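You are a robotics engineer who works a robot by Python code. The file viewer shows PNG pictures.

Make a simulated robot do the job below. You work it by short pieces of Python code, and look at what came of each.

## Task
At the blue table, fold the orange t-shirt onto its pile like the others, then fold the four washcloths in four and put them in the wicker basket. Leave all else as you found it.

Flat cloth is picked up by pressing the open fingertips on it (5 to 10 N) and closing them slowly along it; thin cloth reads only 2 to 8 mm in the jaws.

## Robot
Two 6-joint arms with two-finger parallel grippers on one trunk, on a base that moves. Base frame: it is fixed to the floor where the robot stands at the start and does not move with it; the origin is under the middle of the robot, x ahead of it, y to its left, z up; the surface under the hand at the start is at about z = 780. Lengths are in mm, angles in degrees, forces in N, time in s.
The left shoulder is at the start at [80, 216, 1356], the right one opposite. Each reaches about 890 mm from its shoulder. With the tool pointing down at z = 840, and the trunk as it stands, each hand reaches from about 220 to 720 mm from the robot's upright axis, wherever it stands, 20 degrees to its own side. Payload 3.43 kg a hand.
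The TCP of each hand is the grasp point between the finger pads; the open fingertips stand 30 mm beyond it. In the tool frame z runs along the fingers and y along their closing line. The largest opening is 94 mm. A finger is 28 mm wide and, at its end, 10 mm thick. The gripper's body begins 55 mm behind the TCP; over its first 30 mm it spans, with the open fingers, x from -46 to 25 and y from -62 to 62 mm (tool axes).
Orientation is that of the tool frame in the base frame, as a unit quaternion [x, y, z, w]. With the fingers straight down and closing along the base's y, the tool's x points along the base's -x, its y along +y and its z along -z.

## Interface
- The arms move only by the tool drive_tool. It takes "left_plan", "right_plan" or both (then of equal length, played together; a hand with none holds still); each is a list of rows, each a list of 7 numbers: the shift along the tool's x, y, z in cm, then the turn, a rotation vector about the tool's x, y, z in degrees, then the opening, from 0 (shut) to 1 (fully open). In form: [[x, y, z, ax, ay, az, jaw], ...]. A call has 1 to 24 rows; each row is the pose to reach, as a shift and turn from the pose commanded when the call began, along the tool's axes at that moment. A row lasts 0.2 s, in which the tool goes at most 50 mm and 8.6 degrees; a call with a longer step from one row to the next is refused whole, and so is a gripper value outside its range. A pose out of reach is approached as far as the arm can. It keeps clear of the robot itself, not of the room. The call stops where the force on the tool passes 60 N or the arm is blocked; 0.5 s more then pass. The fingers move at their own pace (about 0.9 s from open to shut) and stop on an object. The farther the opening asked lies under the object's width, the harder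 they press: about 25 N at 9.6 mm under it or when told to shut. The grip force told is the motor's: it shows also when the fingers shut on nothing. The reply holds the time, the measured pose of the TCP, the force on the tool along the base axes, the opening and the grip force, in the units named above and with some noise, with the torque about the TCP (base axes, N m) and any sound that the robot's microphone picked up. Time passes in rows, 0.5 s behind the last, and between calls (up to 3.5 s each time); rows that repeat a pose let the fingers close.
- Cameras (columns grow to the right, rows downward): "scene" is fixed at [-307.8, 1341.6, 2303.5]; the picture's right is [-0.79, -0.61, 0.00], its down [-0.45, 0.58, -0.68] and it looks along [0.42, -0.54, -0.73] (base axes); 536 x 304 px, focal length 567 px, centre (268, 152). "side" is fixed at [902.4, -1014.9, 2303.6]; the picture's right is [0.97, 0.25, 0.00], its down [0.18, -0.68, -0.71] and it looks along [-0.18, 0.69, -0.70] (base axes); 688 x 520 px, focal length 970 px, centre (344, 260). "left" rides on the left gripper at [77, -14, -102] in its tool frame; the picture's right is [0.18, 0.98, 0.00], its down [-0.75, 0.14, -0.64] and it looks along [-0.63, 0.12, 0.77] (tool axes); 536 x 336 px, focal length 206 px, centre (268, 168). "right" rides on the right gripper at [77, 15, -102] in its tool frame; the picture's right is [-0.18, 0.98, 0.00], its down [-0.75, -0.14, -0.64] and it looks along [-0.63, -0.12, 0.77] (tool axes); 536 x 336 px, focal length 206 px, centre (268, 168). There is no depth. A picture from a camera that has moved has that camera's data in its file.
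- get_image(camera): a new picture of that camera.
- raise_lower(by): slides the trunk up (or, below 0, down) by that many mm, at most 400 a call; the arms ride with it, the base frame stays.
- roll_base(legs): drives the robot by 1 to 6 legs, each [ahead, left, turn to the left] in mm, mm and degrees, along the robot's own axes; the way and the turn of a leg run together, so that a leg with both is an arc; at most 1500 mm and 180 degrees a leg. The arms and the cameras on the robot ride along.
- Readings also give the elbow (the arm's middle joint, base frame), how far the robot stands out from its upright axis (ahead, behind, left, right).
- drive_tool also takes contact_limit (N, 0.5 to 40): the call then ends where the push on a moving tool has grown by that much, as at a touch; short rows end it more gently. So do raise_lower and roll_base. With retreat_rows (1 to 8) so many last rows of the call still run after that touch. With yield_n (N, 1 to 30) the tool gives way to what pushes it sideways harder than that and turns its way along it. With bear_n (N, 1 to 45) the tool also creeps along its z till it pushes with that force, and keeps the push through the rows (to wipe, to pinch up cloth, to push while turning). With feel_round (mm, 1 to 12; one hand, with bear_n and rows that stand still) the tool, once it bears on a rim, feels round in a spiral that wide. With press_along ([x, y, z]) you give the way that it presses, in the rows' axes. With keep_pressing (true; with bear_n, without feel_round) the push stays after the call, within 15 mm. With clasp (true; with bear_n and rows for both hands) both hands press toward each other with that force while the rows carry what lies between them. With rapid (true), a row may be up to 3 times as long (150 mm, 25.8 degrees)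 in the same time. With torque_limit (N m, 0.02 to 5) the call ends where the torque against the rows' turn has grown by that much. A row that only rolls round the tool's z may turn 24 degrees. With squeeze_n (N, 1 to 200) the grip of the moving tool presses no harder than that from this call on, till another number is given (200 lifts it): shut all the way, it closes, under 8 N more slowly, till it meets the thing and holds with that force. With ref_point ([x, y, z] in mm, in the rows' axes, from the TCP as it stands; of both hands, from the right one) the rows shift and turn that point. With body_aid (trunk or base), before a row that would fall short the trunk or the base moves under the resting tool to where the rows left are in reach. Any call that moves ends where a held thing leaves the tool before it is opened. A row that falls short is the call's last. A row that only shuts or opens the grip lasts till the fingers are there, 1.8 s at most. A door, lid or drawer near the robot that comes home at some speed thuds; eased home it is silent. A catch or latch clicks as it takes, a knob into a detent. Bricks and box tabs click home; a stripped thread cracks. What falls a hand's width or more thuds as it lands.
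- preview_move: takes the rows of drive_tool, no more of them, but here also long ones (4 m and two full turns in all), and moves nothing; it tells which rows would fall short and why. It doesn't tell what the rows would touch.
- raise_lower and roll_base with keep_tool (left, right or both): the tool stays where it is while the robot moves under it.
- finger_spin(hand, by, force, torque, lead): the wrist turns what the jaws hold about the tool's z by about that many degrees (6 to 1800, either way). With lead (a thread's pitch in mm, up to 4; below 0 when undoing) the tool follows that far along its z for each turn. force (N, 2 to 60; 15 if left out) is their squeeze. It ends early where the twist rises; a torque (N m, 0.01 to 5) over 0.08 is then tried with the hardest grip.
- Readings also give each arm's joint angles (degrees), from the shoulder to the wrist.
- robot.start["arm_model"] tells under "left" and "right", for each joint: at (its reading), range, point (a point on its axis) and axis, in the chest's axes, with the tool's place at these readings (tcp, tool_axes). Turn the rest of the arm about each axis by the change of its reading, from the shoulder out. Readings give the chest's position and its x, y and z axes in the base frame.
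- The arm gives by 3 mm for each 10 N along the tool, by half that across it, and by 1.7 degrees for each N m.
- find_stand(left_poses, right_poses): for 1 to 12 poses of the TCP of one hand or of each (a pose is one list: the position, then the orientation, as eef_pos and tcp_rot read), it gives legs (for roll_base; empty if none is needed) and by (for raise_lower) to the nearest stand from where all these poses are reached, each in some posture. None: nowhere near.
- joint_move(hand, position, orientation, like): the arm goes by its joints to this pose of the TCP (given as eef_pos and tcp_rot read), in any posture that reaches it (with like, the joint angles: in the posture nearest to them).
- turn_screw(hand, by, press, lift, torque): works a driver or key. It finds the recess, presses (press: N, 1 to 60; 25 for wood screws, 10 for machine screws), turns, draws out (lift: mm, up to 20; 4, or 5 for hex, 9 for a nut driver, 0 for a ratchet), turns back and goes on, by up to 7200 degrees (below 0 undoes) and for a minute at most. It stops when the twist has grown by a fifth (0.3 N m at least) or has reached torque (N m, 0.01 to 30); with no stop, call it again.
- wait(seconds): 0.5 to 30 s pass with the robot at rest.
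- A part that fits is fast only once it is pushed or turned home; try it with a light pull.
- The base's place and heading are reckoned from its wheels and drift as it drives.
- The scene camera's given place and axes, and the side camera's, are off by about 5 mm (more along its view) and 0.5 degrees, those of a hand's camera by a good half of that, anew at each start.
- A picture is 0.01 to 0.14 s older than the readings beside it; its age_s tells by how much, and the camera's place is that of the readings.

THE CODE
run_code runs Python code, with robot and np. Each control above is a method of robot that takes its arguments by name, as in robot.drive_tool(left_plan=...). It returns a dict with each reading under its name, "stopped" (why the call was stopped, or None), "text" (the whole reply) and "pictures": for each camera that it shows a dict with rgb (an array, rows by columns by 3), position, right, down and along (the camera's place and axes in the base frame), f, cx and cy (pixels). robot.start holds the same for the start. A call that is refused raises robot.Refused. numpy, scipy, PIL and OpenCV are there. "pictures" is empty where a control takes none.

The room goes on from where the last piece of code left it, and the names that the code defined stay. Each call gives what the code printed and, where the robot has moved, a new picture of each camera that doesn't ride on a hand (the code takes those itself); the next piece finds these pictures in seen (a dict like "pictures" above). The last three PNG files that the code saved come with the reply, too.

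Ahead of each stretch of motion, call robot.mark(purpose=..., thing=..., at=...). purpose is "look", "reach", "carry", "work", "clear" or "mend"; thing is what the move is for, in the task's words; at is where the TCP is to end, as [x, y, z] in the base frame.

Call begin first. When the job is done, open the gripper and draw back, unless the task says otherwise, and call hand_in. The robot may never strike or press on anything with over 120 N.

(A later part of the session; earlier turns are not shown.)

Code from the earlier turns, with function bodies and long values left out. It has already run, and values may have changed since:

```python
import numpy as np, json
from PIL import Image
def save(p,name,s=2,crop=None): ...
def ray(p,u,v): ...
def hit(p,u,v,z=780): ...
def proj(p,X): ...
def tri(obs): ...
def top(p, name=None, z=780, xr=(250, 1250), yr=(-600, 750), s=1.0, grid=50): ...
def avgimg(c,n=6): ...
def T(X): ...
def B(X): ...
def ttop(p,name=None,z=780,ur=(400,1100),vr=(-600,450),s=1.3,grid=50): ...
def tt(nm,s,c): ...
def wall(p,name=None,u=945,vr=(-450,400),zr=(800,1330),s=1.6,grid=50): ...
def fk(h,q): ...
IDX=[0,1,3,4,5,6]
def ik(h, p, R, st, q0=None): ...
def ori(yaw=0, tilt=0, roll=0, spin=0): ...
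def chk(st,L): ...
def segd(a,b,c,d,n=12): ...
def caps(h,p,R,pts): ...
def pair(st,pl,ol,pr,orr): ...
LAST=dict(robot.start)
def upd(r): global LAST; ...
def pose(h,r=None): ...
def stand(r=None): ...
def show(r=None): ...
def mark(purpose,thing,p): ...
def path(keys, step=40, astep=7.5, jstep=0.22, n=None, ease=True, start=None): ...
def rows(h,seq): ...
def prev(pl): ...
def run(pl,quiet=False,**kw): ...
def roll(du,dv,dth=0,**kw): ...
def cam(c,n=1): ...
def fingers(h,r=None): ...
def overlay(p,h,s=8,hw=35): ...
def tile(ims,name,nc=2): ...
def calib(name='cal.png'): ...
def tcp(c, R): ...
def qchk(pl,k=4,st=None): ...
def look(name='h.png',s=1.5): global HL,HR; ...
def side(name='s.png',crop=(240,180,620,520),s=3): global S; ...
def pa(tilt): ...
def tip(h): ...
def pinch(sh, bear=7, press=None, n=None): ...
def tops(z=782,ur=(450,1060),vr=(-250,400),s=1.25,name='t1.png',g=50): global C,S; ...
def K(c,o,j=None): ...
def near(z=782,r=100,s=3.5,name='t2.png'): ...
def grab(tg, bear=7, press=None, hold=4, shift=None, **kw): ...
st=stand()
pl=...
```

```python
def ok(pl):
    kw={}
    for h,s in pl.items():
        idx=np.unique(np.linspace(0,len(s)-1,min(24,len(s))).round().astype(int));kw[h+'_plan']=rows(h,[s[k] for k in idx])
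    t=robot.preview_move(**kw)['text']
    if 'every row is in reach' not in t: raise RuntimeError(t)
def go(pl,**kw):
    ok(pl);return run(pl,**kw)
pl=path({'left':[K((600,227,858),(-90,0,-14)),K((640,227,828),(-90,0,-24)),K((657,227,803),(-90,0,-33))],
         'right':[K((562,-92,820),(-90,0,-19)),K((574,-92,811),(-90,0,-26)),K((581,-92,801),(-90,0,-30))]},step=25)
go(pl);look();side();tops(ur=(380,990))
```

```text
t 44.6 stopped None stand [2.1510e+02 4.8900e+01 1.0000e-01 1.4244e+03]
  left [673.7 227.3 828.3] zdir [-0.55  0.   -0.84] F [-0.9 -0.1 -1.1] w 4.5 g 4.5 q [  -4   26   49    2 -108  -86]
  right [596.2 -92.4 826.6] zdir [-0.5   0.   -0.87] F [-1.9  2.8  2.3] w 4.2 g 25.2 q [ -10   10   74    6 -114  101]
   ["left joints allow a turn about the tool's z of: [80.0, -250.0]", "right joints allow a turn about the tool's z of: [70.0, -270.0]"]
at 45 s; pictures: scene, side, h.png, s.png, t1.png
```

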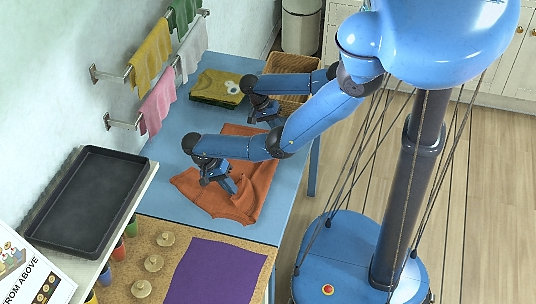

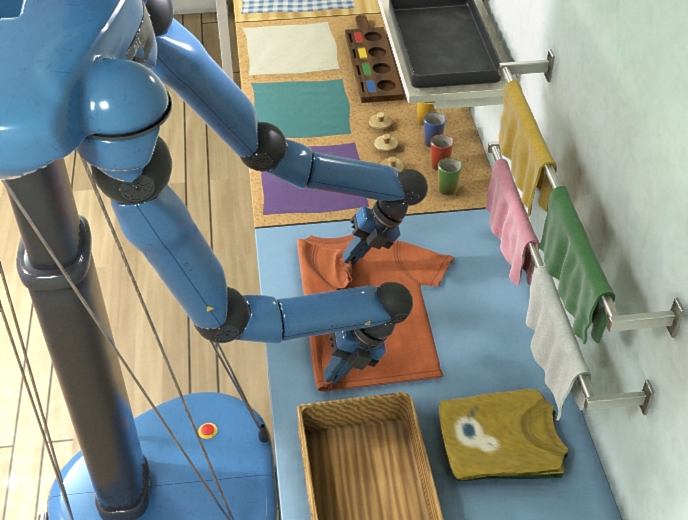

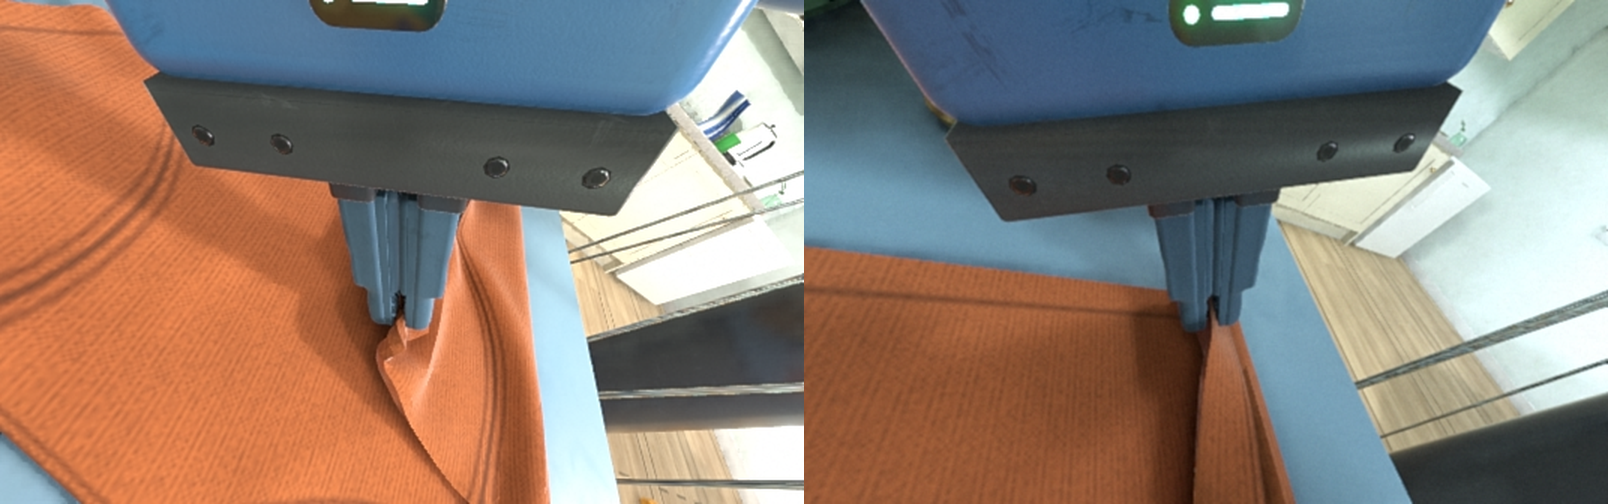

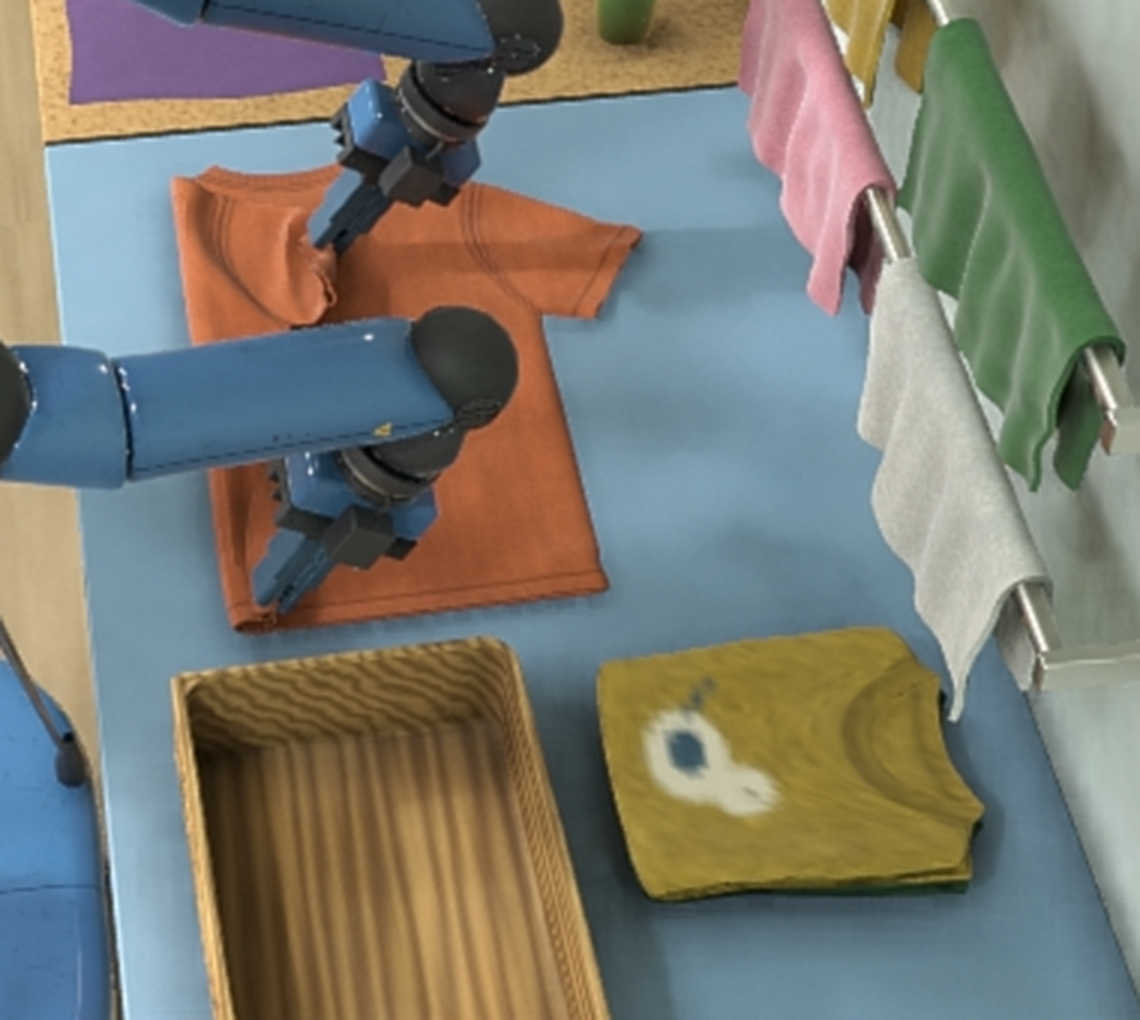

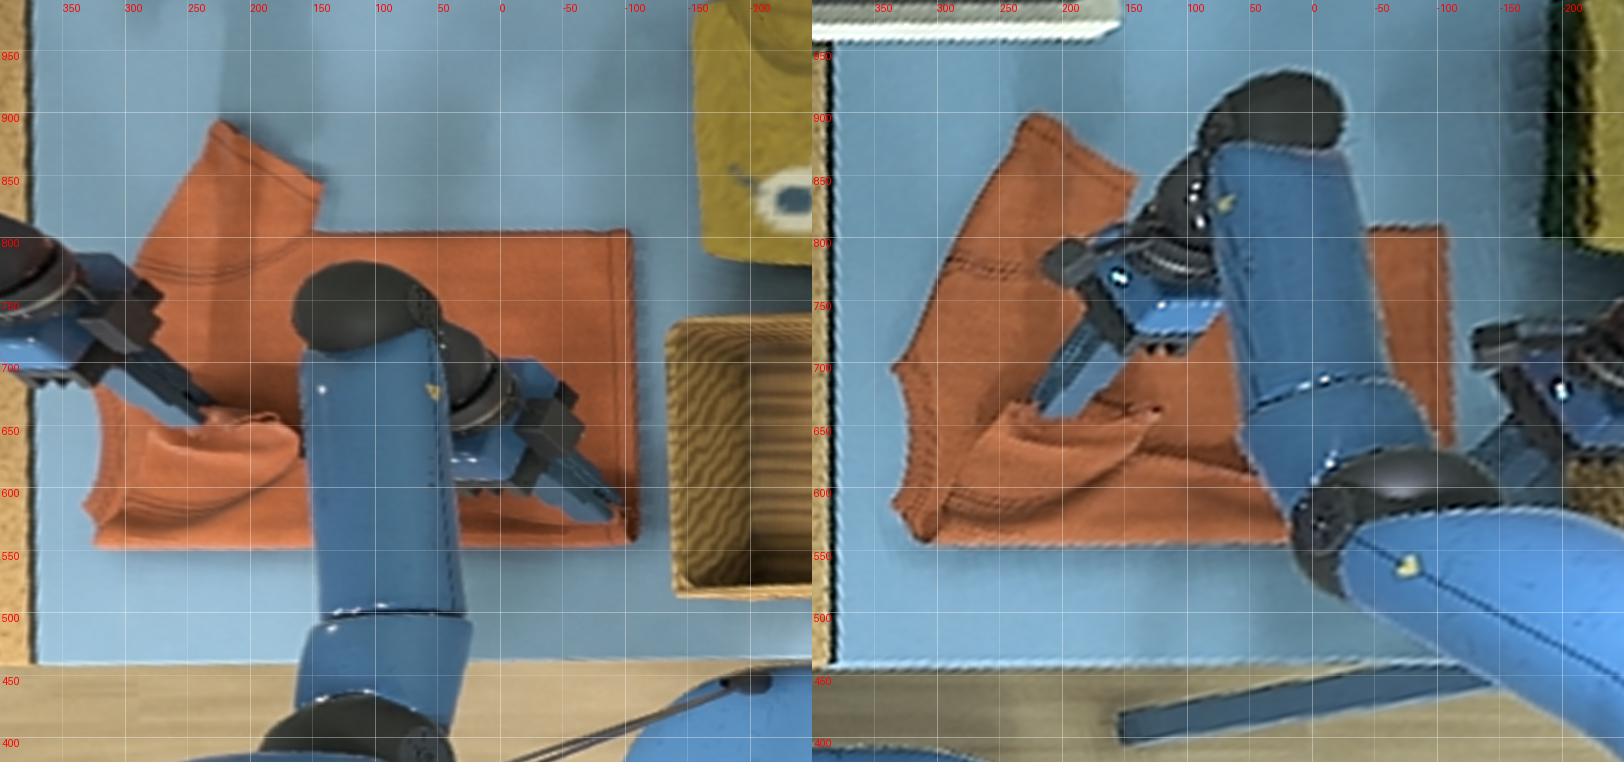

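```python
pl=path({'left':[K((668,227,801),(-90,0,-33),24),K((705,227,803),(-90,0,-30),26),K((750,227,835),(-90,0,-18),34)],
         'right':[K((592,-92,799),(-90,0,-30),24),K((630,-92,801),(-90,0,-28),26),K((675,-92,830),(-90,0,-18),34)]},step=16,jstep=0.07)
mark('clear','orange t-shirt',pl['left'][-1][0])
go(pl);look();side();tops(ur=(380,990))
```

```text
t 47.5 stopped None stand [2.1430e+02 4.8900e+01 1.0000e-01 1.4244e+03]
  left [759.2 226.7 863.9] zdir [-0.31  0.01 -0.95] F [-2.2  0.3 -1.4] w 32.5 g 0.1 q [  -4   31   52    1 -101  -86]
  right [683.3 -91.9 859.5] zdir [-0.31  0.   -0.95] F [-1.4  1.1  0.9] w 33.9 g 0.1 q [ -10   17   74    3 -108  100]
   ["left joints allow a turn about the tool's z of: [80.0, -250.0]", "right joints allow a turn about the tool's z of: [70.0, -270.0]"]
at 48 s; pictures: scene, side, h.png, s.png, t1.png
```

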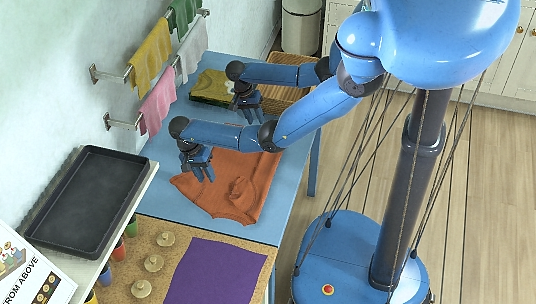

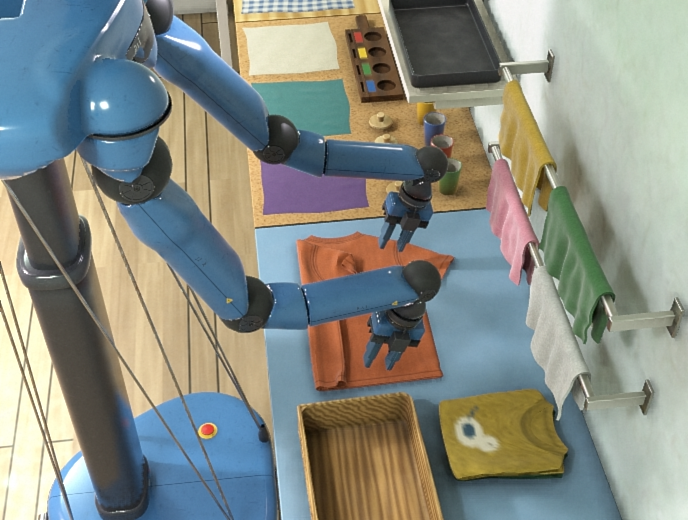

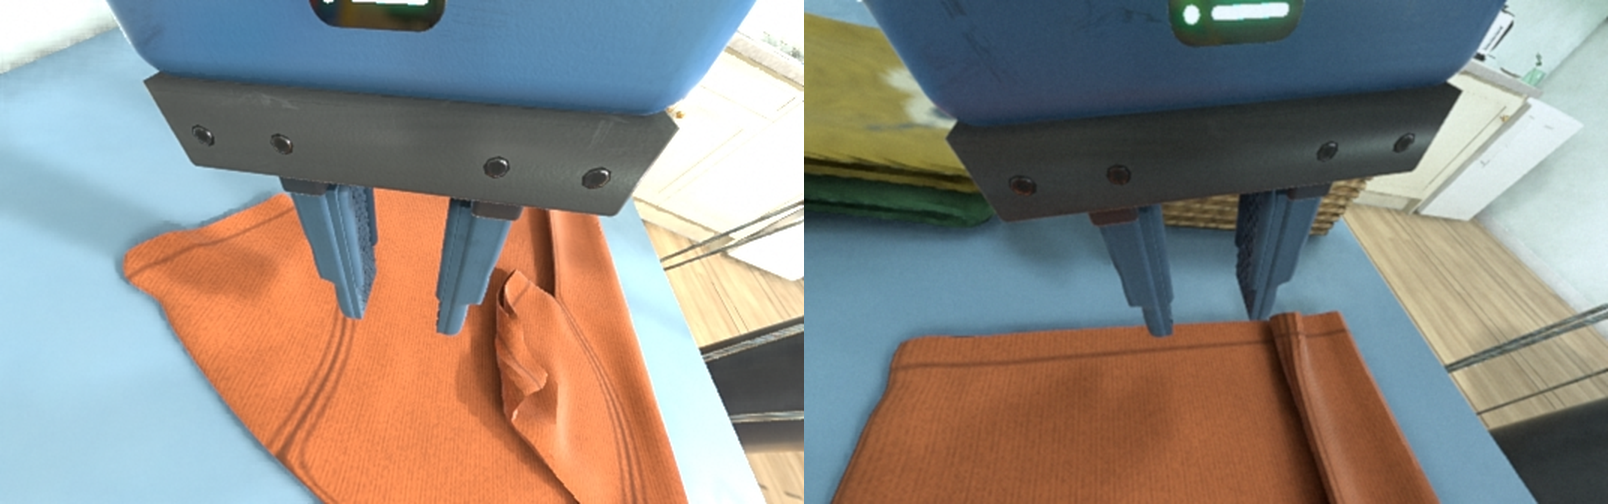

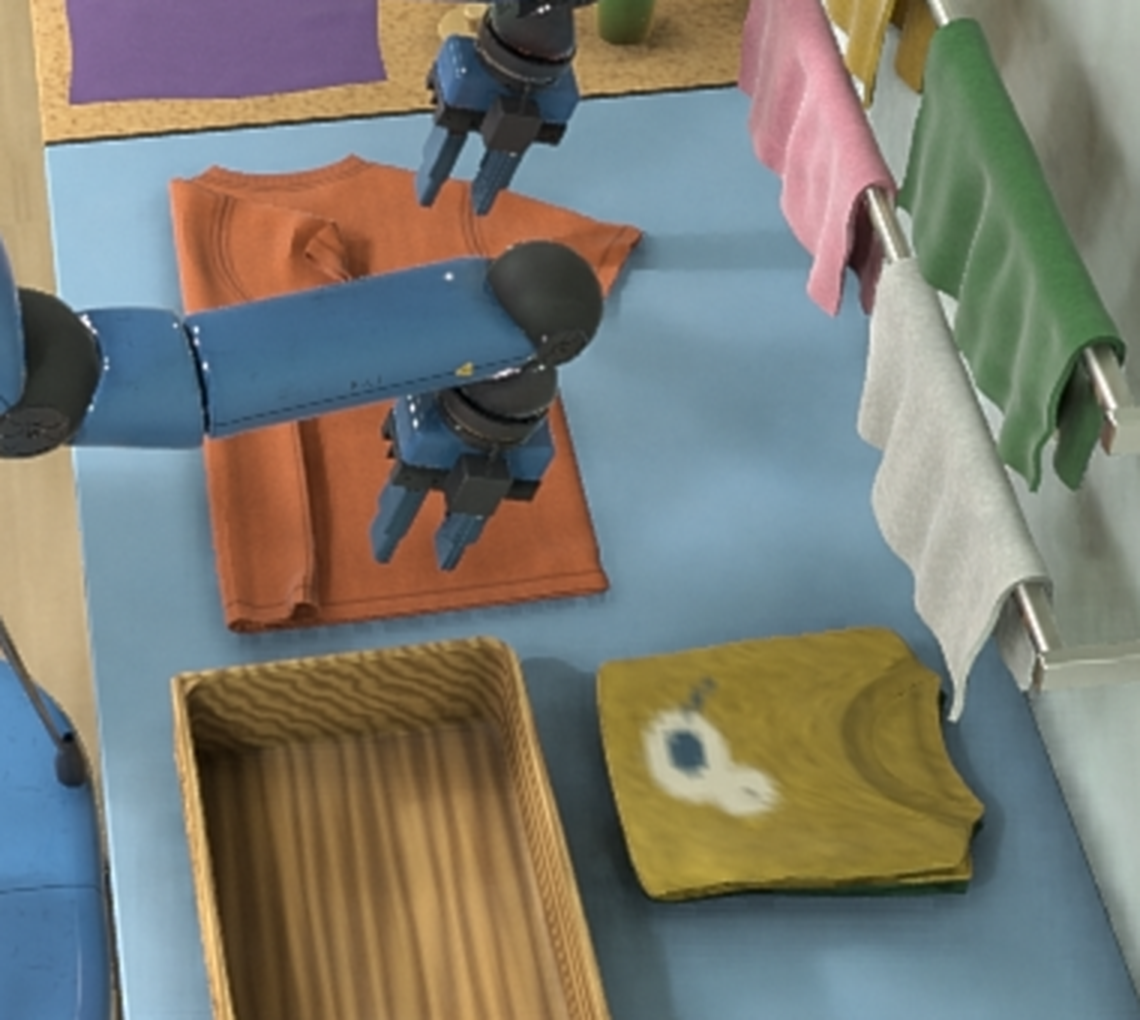

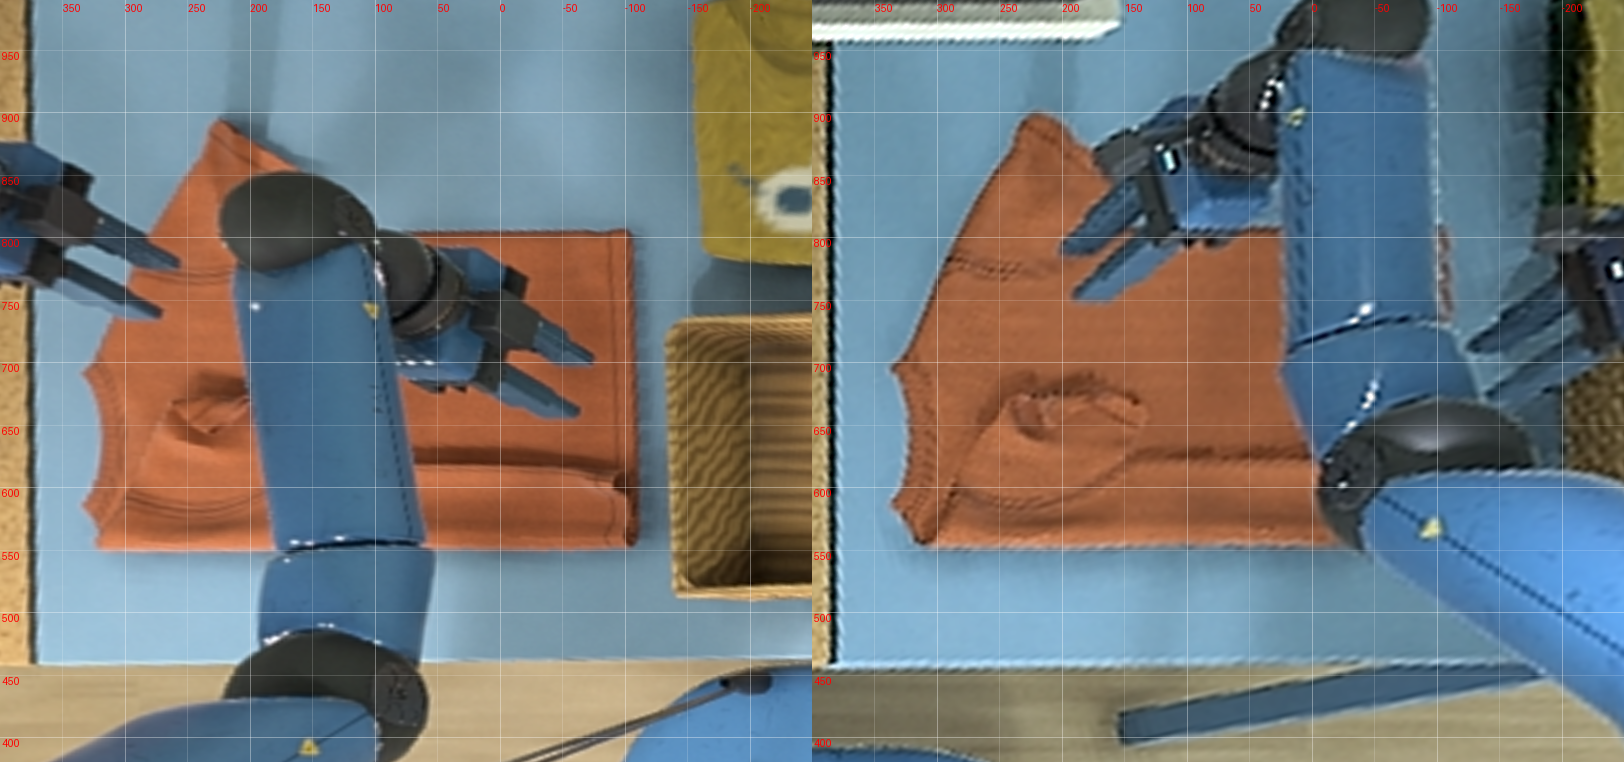

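```python
def hz(p,box,s):
    im=Image.fromarray(np.asarray(p['rgb'])[::-1,::-1].copy()).crop(box);return im.resize((im.width*s,im.height*s),Image.BICUBIC)
HL=cam('left',4)
hz(HL,(300,150,460,336),5).save('a.png')
tile([ttop(HL,None,z,(560,720),(130,320),3,20) for z in (790,805)]+[ttop(C,None,z,(560,720),(130,320),3,20) for z in (790,805)]+[ttop(S,None,z,(560,720),(130,320),3,20) for z in (790,805)],'b.png')
```

```text
at 48 s; pictures: a.png, b.png
```

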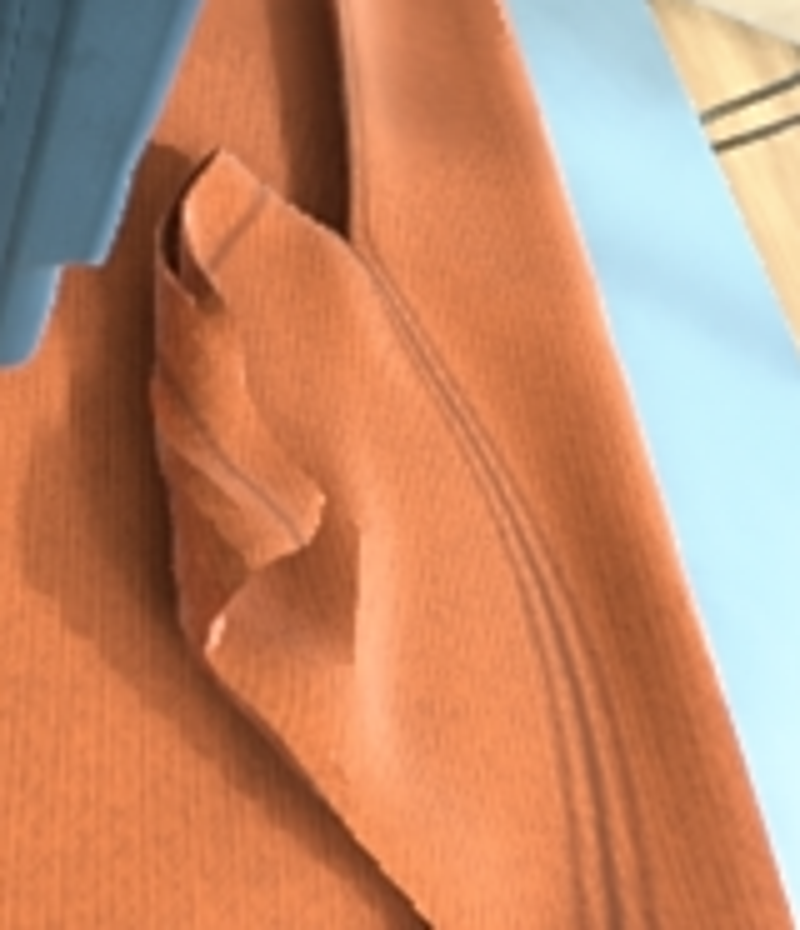

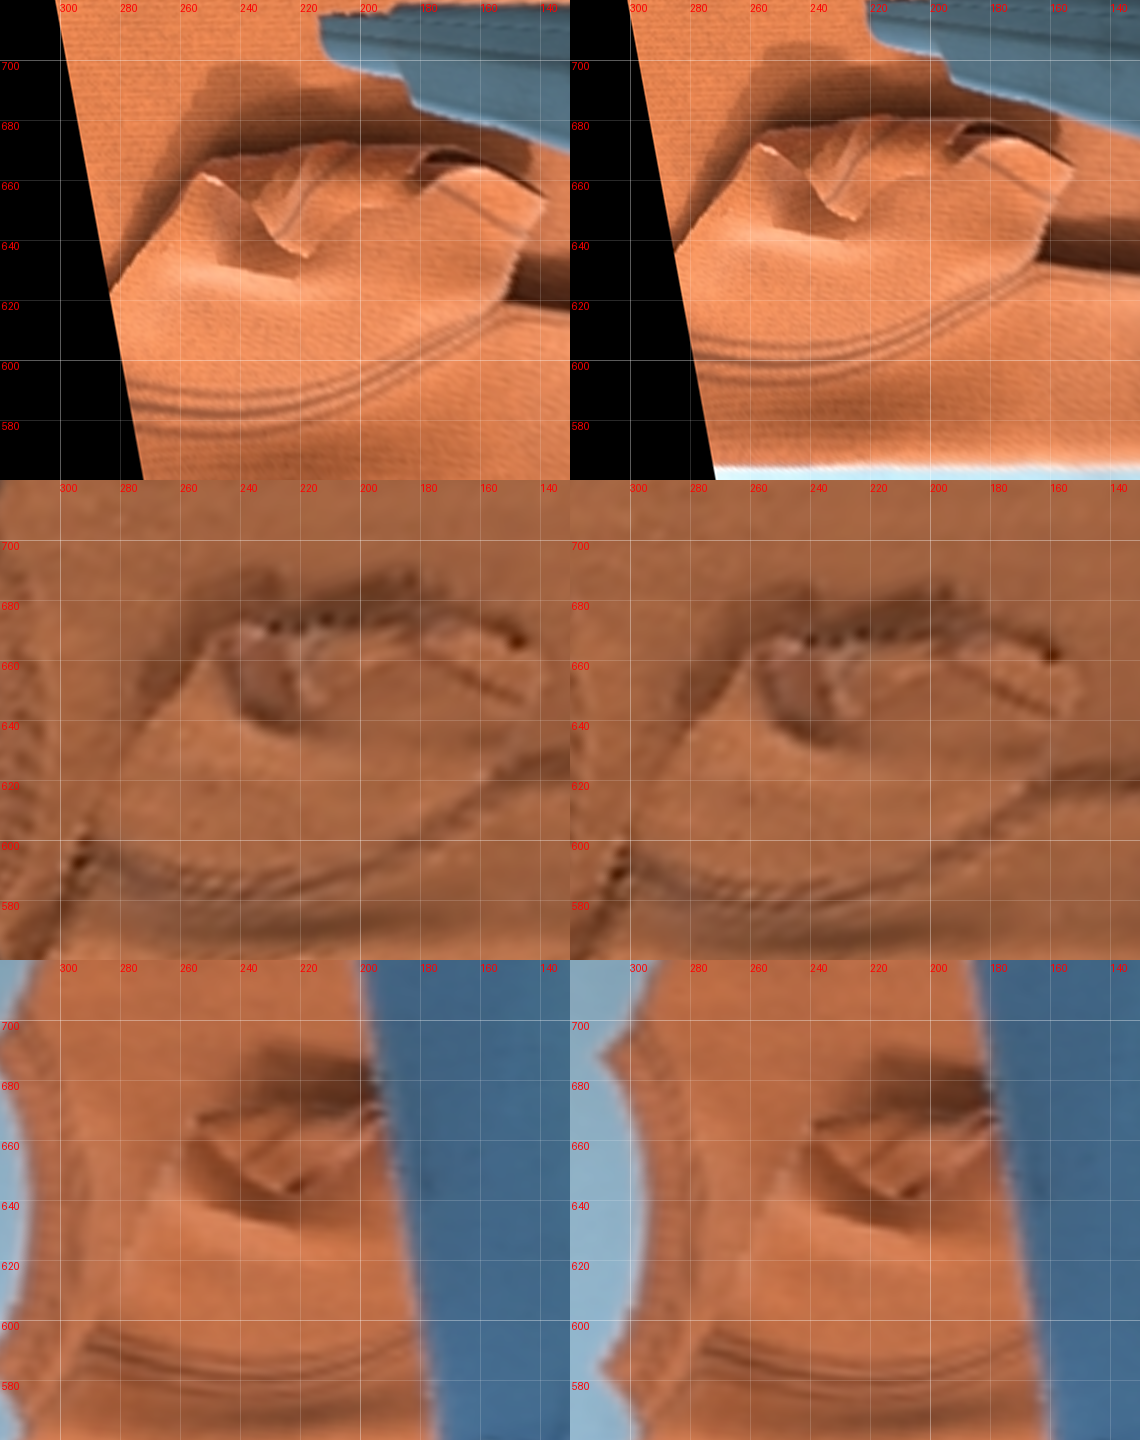

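```python
pl=path({'left':[K((868,221,862),(-90,0,0),31)],'right':[K((783,-88,862),(-90,0,0),32)]},step=35)
mark('reach','orange t-shirt',(868,221,822))
go(pl,quiet=True)
upd(robot.raise_lower(by=-68));show();look();near();tops(ur=(380,990))
```

```text
t 50.2 stopped None stand [2.1430e+02 4.9000e+01 1.0000e-01 1.3577e+03]
  left [867.3 221.7 825.3] zdir [ 0.   -0.01 -1.  ] F [-0.6  0.1 -0.2] w 32.5 g 0.0 q [ -4  40  43   0 -83 -86]
  right [783.2 -88.1 824.5] zdir [ 0.  0. -1.] F [-0.9  0.1  2.4] w 33.9 g 0.1 q [ -9  23  72   0 -95  99]
at 50 s; pictures: scene, side, h.png, t2.png, t1.png
```

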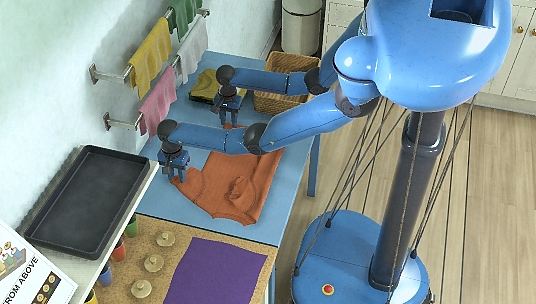

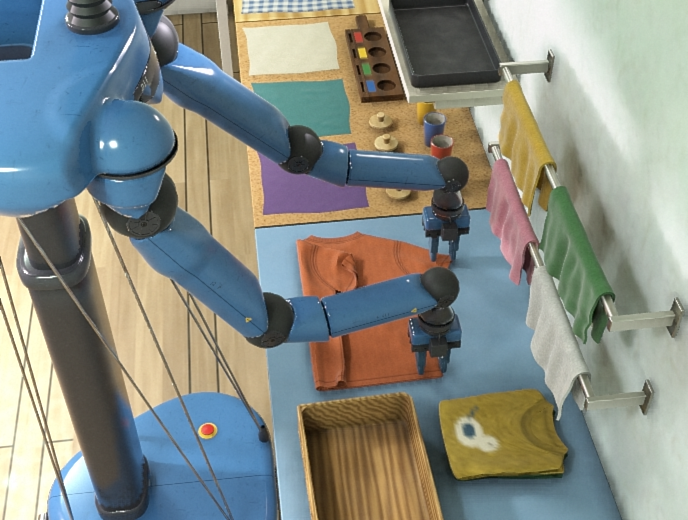

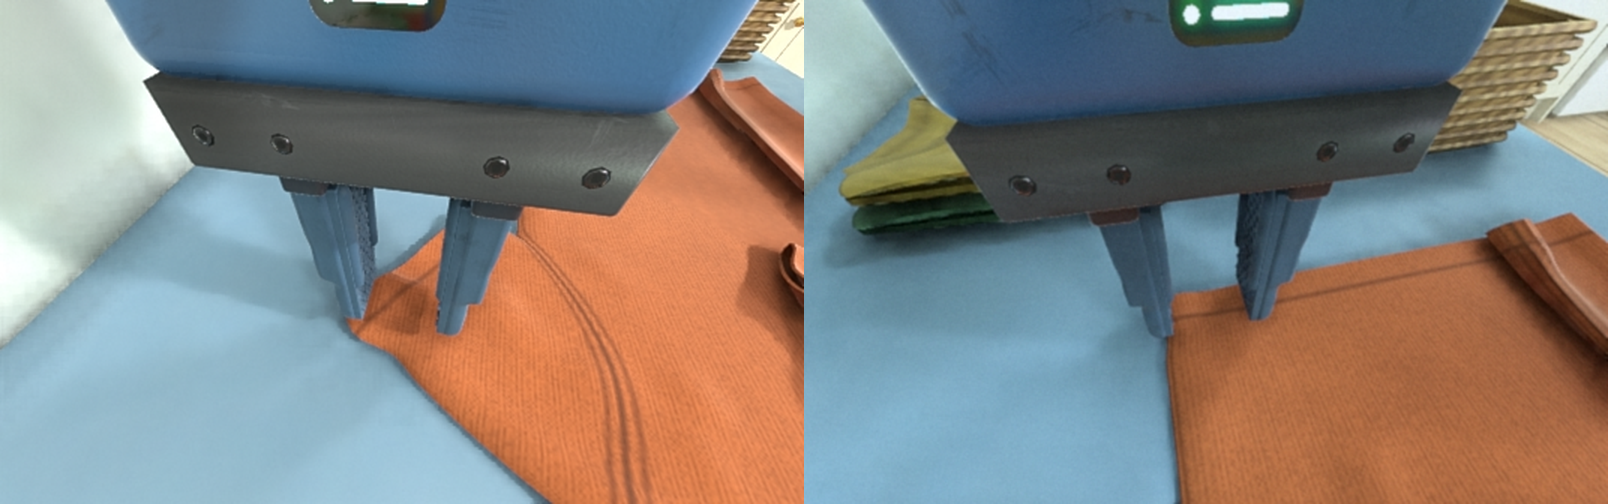

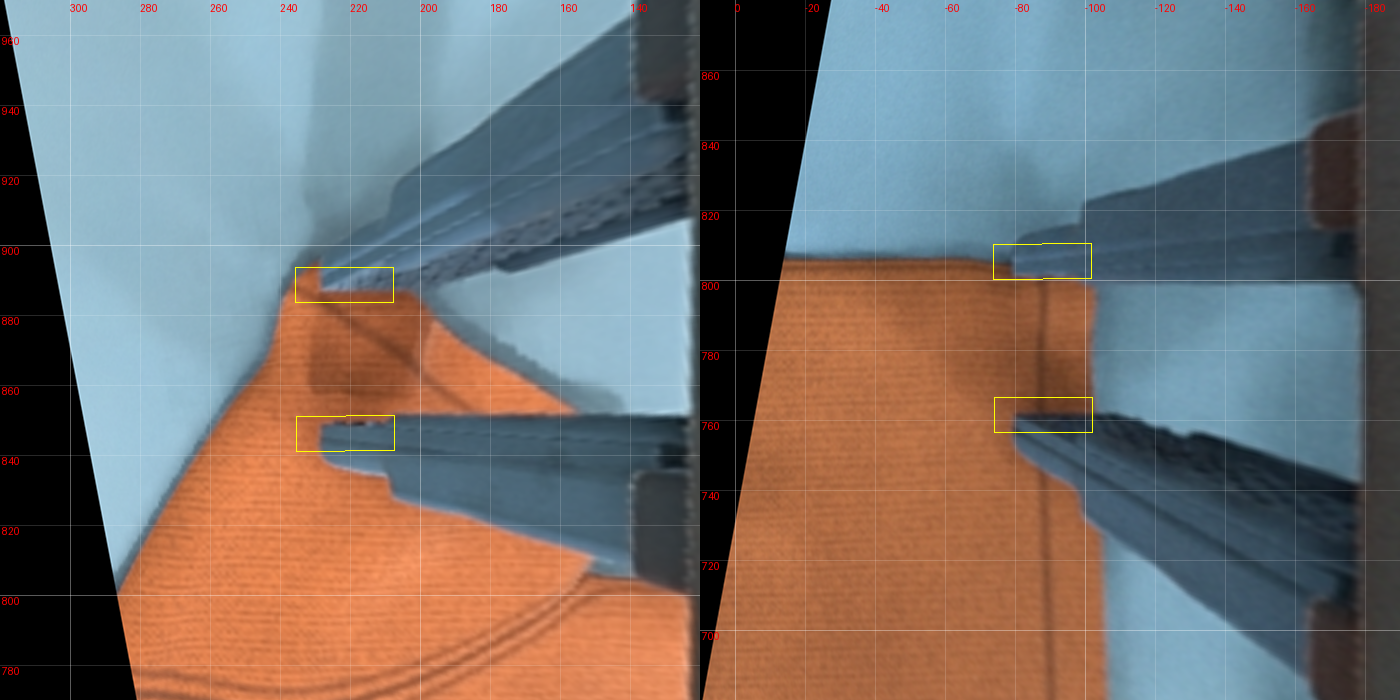

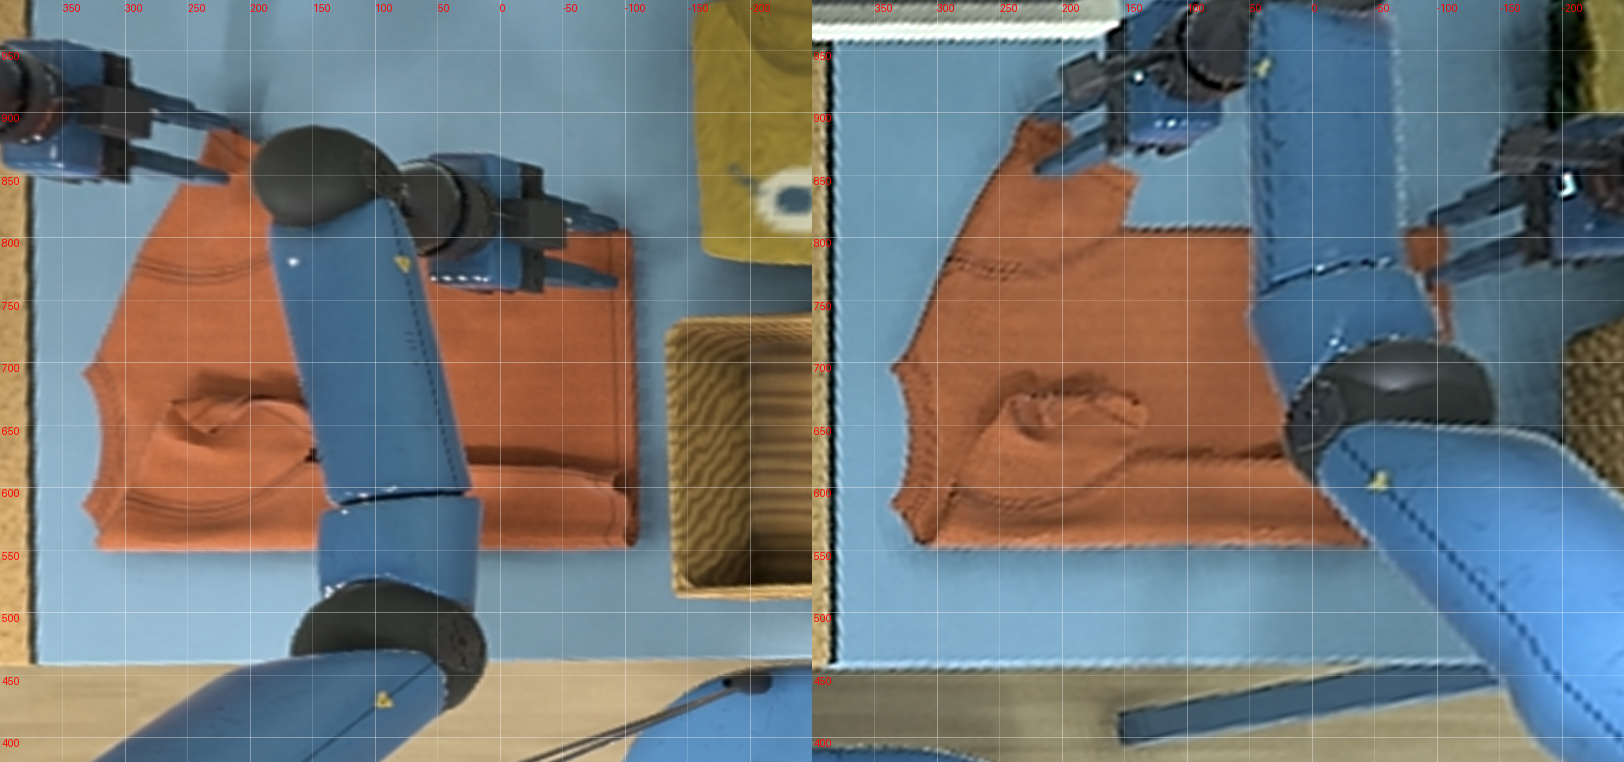

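```python
mark('work','orange t-shirt',(853,221,812))
grab({'left':K((867,221,784),(-90,0)),'right':K((782,-87,784),(-90,0))},shift={'left':(-13,0,0),'right':(-14,0,0)})
look()
```

```text
t 53.0 stopped None stand [2.1310e+02 4.8700e+01 1.0000e-01 1.3577e+03]
  left [855.7 220.7 813.1] zdir [ 0.01  0.   -1.  ] F [-0.1 -1.6  9.4] w 5.3 g 6.1 q [ -4  38  45   0 -82 -86]
  right [768.4 -86.4 813. ] zdir [ 0.   -0.01 -1.  ] F [0.5 1.1 6. ] w 3.9 g 4.3 q [-10  21  73   0 -94 100]
   ["left joints allow a turn about the tool's z of: [80.0, -250.0]", "right joints allow a turn about the tool's z of: [70.0, -270.0]"]
at 53 s; pictures: scene, side, h.png
```

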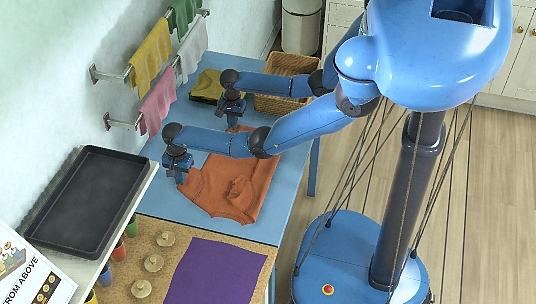

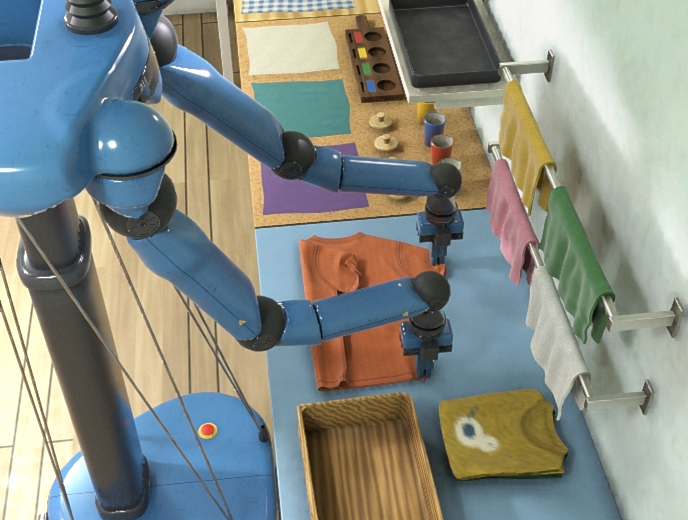

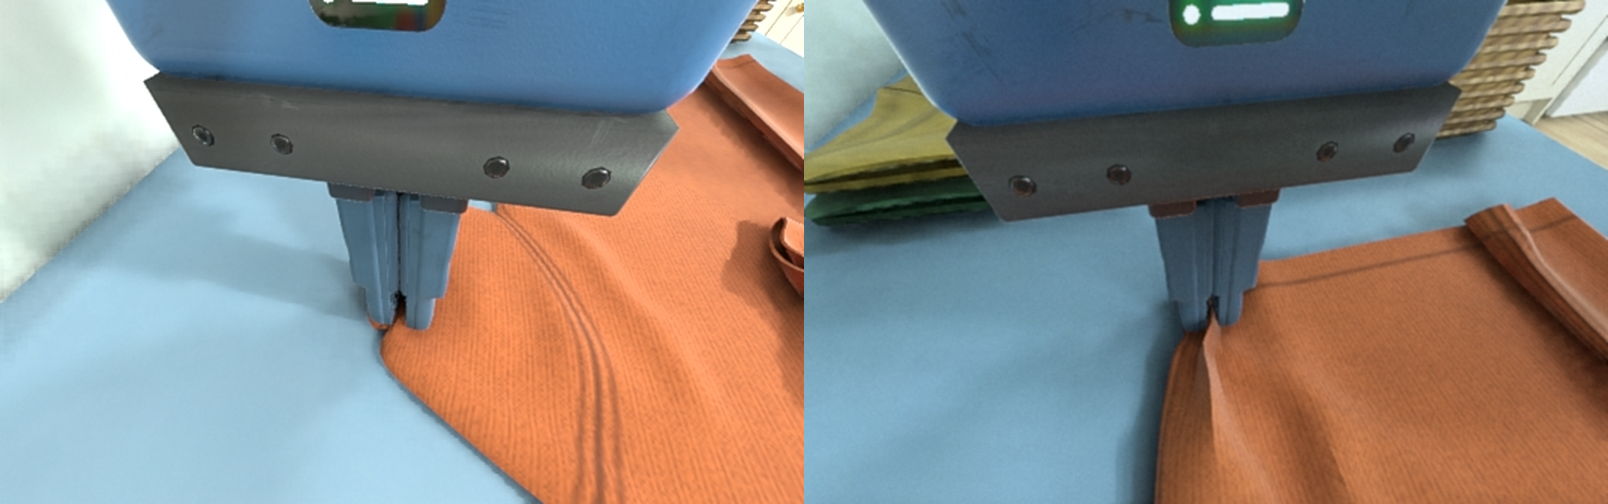

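```python
pl=path({'left':[K((818,222,845),(-90,0,8)),K((738,223,888),(-90,0,23)),K((668,224,860),(-90,0,39)),K((628,224,812),(-90,0,50))],
         'right':[K((758,-87,810),(-90,0,9)),K((737,-87,826),(-90,0,24)),K((716,-88,820),(-90,0,39)),K((705,-88,804),(-90,0,50))]},step=28)
mark('work','orange t-shirt',pl['left'][-1][0])
go(pl);look();tops(ur=(380,990))
```

```text
t 56.1 stopped None stand [2.1370e+02 4.9000e+01 1.0000e-01 1.3577e+03]
  left [602.7 223.8 829.1] zdir [ 0.76 -0.   -0.65] F [-1.4 -0.1 -0.8] w 2.5 g 25.6 q [-15 -31 116 -18 -38 -65]
  right [681.2 -88.4 821.5] zdir [ 0.76  0.   -0.65] F [-0.7 -3.1  1.1] w 2.5 g 25.1 q [-19 -17 106 -21 -42 118]
   ["left joints allow a turn about the tool's z of: [100.0, -240.0]", "right joints allow a turn about the tool's z of: [50.0, -290.0]"]
at 56 s; pictures: scene, side, h.png, t1.png
```

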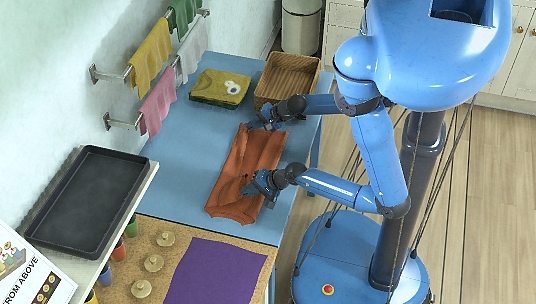

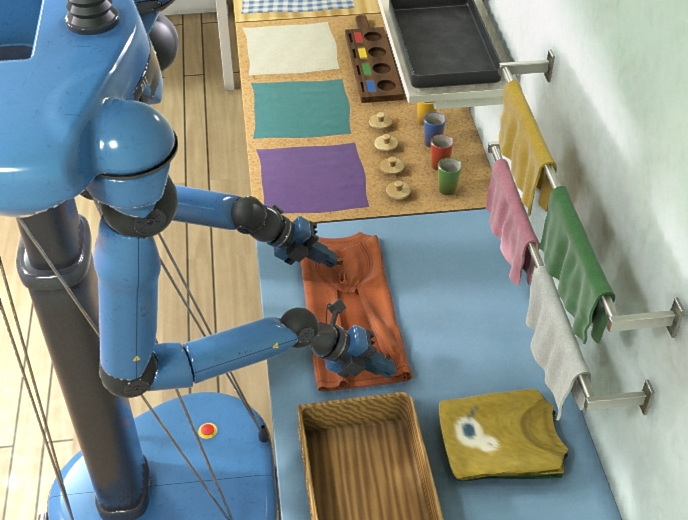

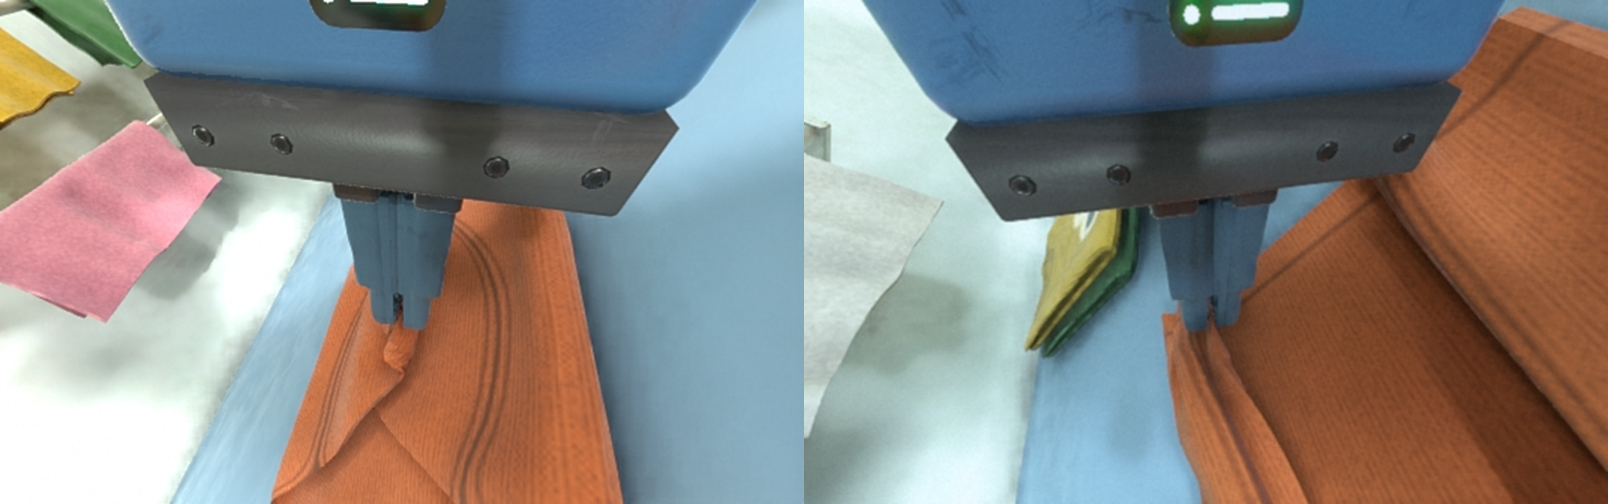

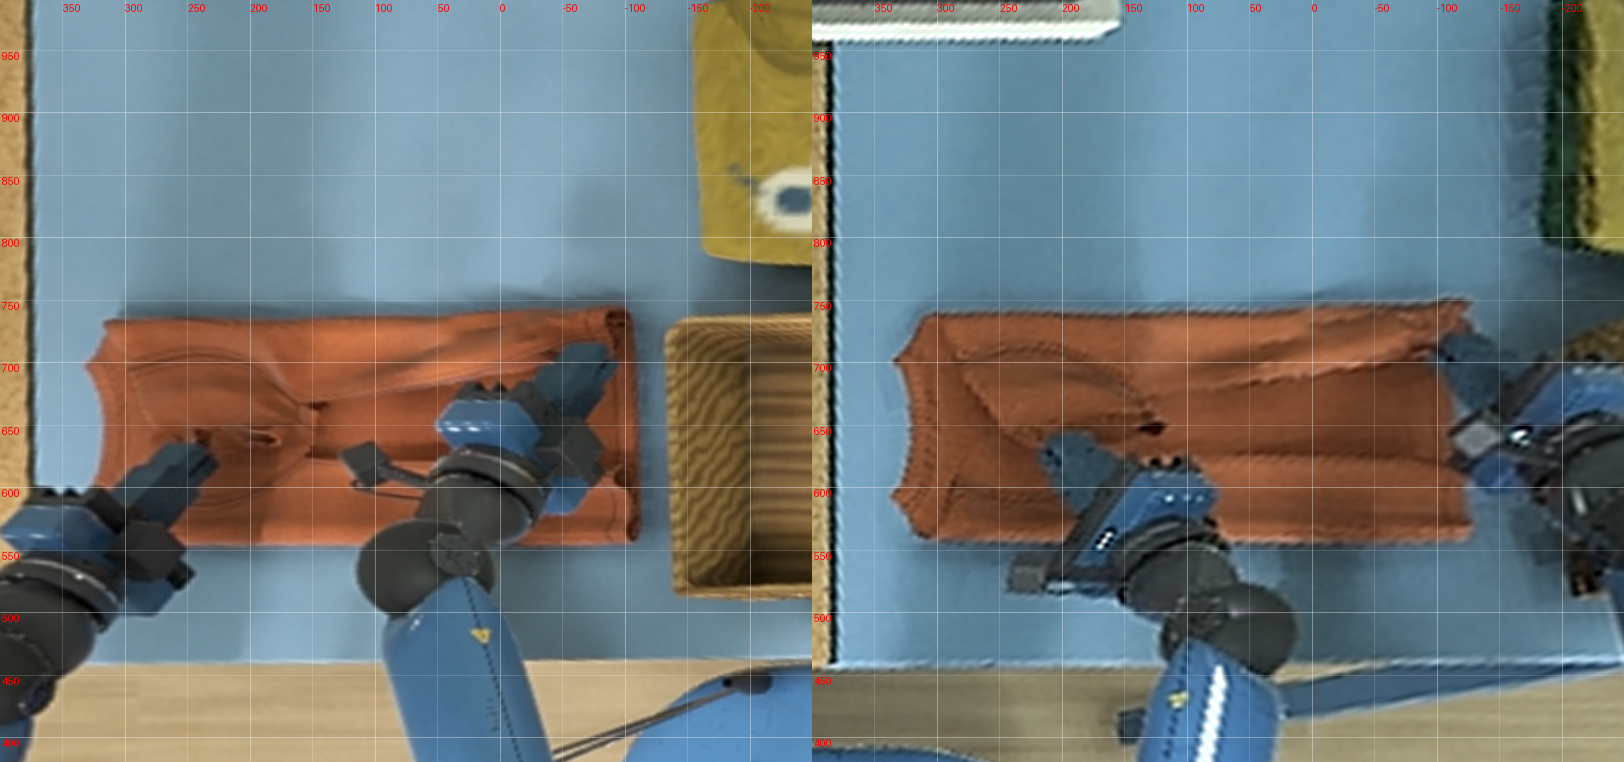

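```python
pl=path({'left':[K((626,224,811),(-90,0,50),0),K((618,224,813),(-90,0,50),22),K((585,224,819),(-90,0,47),26),K((560,230,850),(-90,0,38),34)],
         'right':[K((689,-88,804),(-90,0,50),0),K((681,-88,806),(-90,0,50),22),K((648,-88,810),(-90,0,47),26),K((620,-80,845),(-90,0,38),34)]},step=16,jstep=0.07)
mark('clear','orange t-shirt',pl['left'][-1][0])
go(pl);look();side();tops(ur=(380,990))
```

```text
t 59.3 stopped None stand [2.1390e+02 4.9000e+01 1.0000e-01 1.3576e+03]
  left [541.6 230.3 873.8] zdir [ 0.62 -0.   -0.78] F [-1.3  0.1 -0.9] w 34.7 g 0.1 q [-16 -38 132 -12 -57 -71]
  right [601.8 -80.1 867.7] zdir [ 0.62  0.   -0.79] F [ 0.2 -2.9  0.6] w 34.4 g 0.0 q [-26 -25 124 -17 -65 118]
   ["left joints allow a turn about the tool's z of: [100.0, -240.0]", "right joints allow a turn about the tool's z of: [50.0, -290.0]"]
at 59 s; pictures: scene, side, h.png, s.png, t1.png
```

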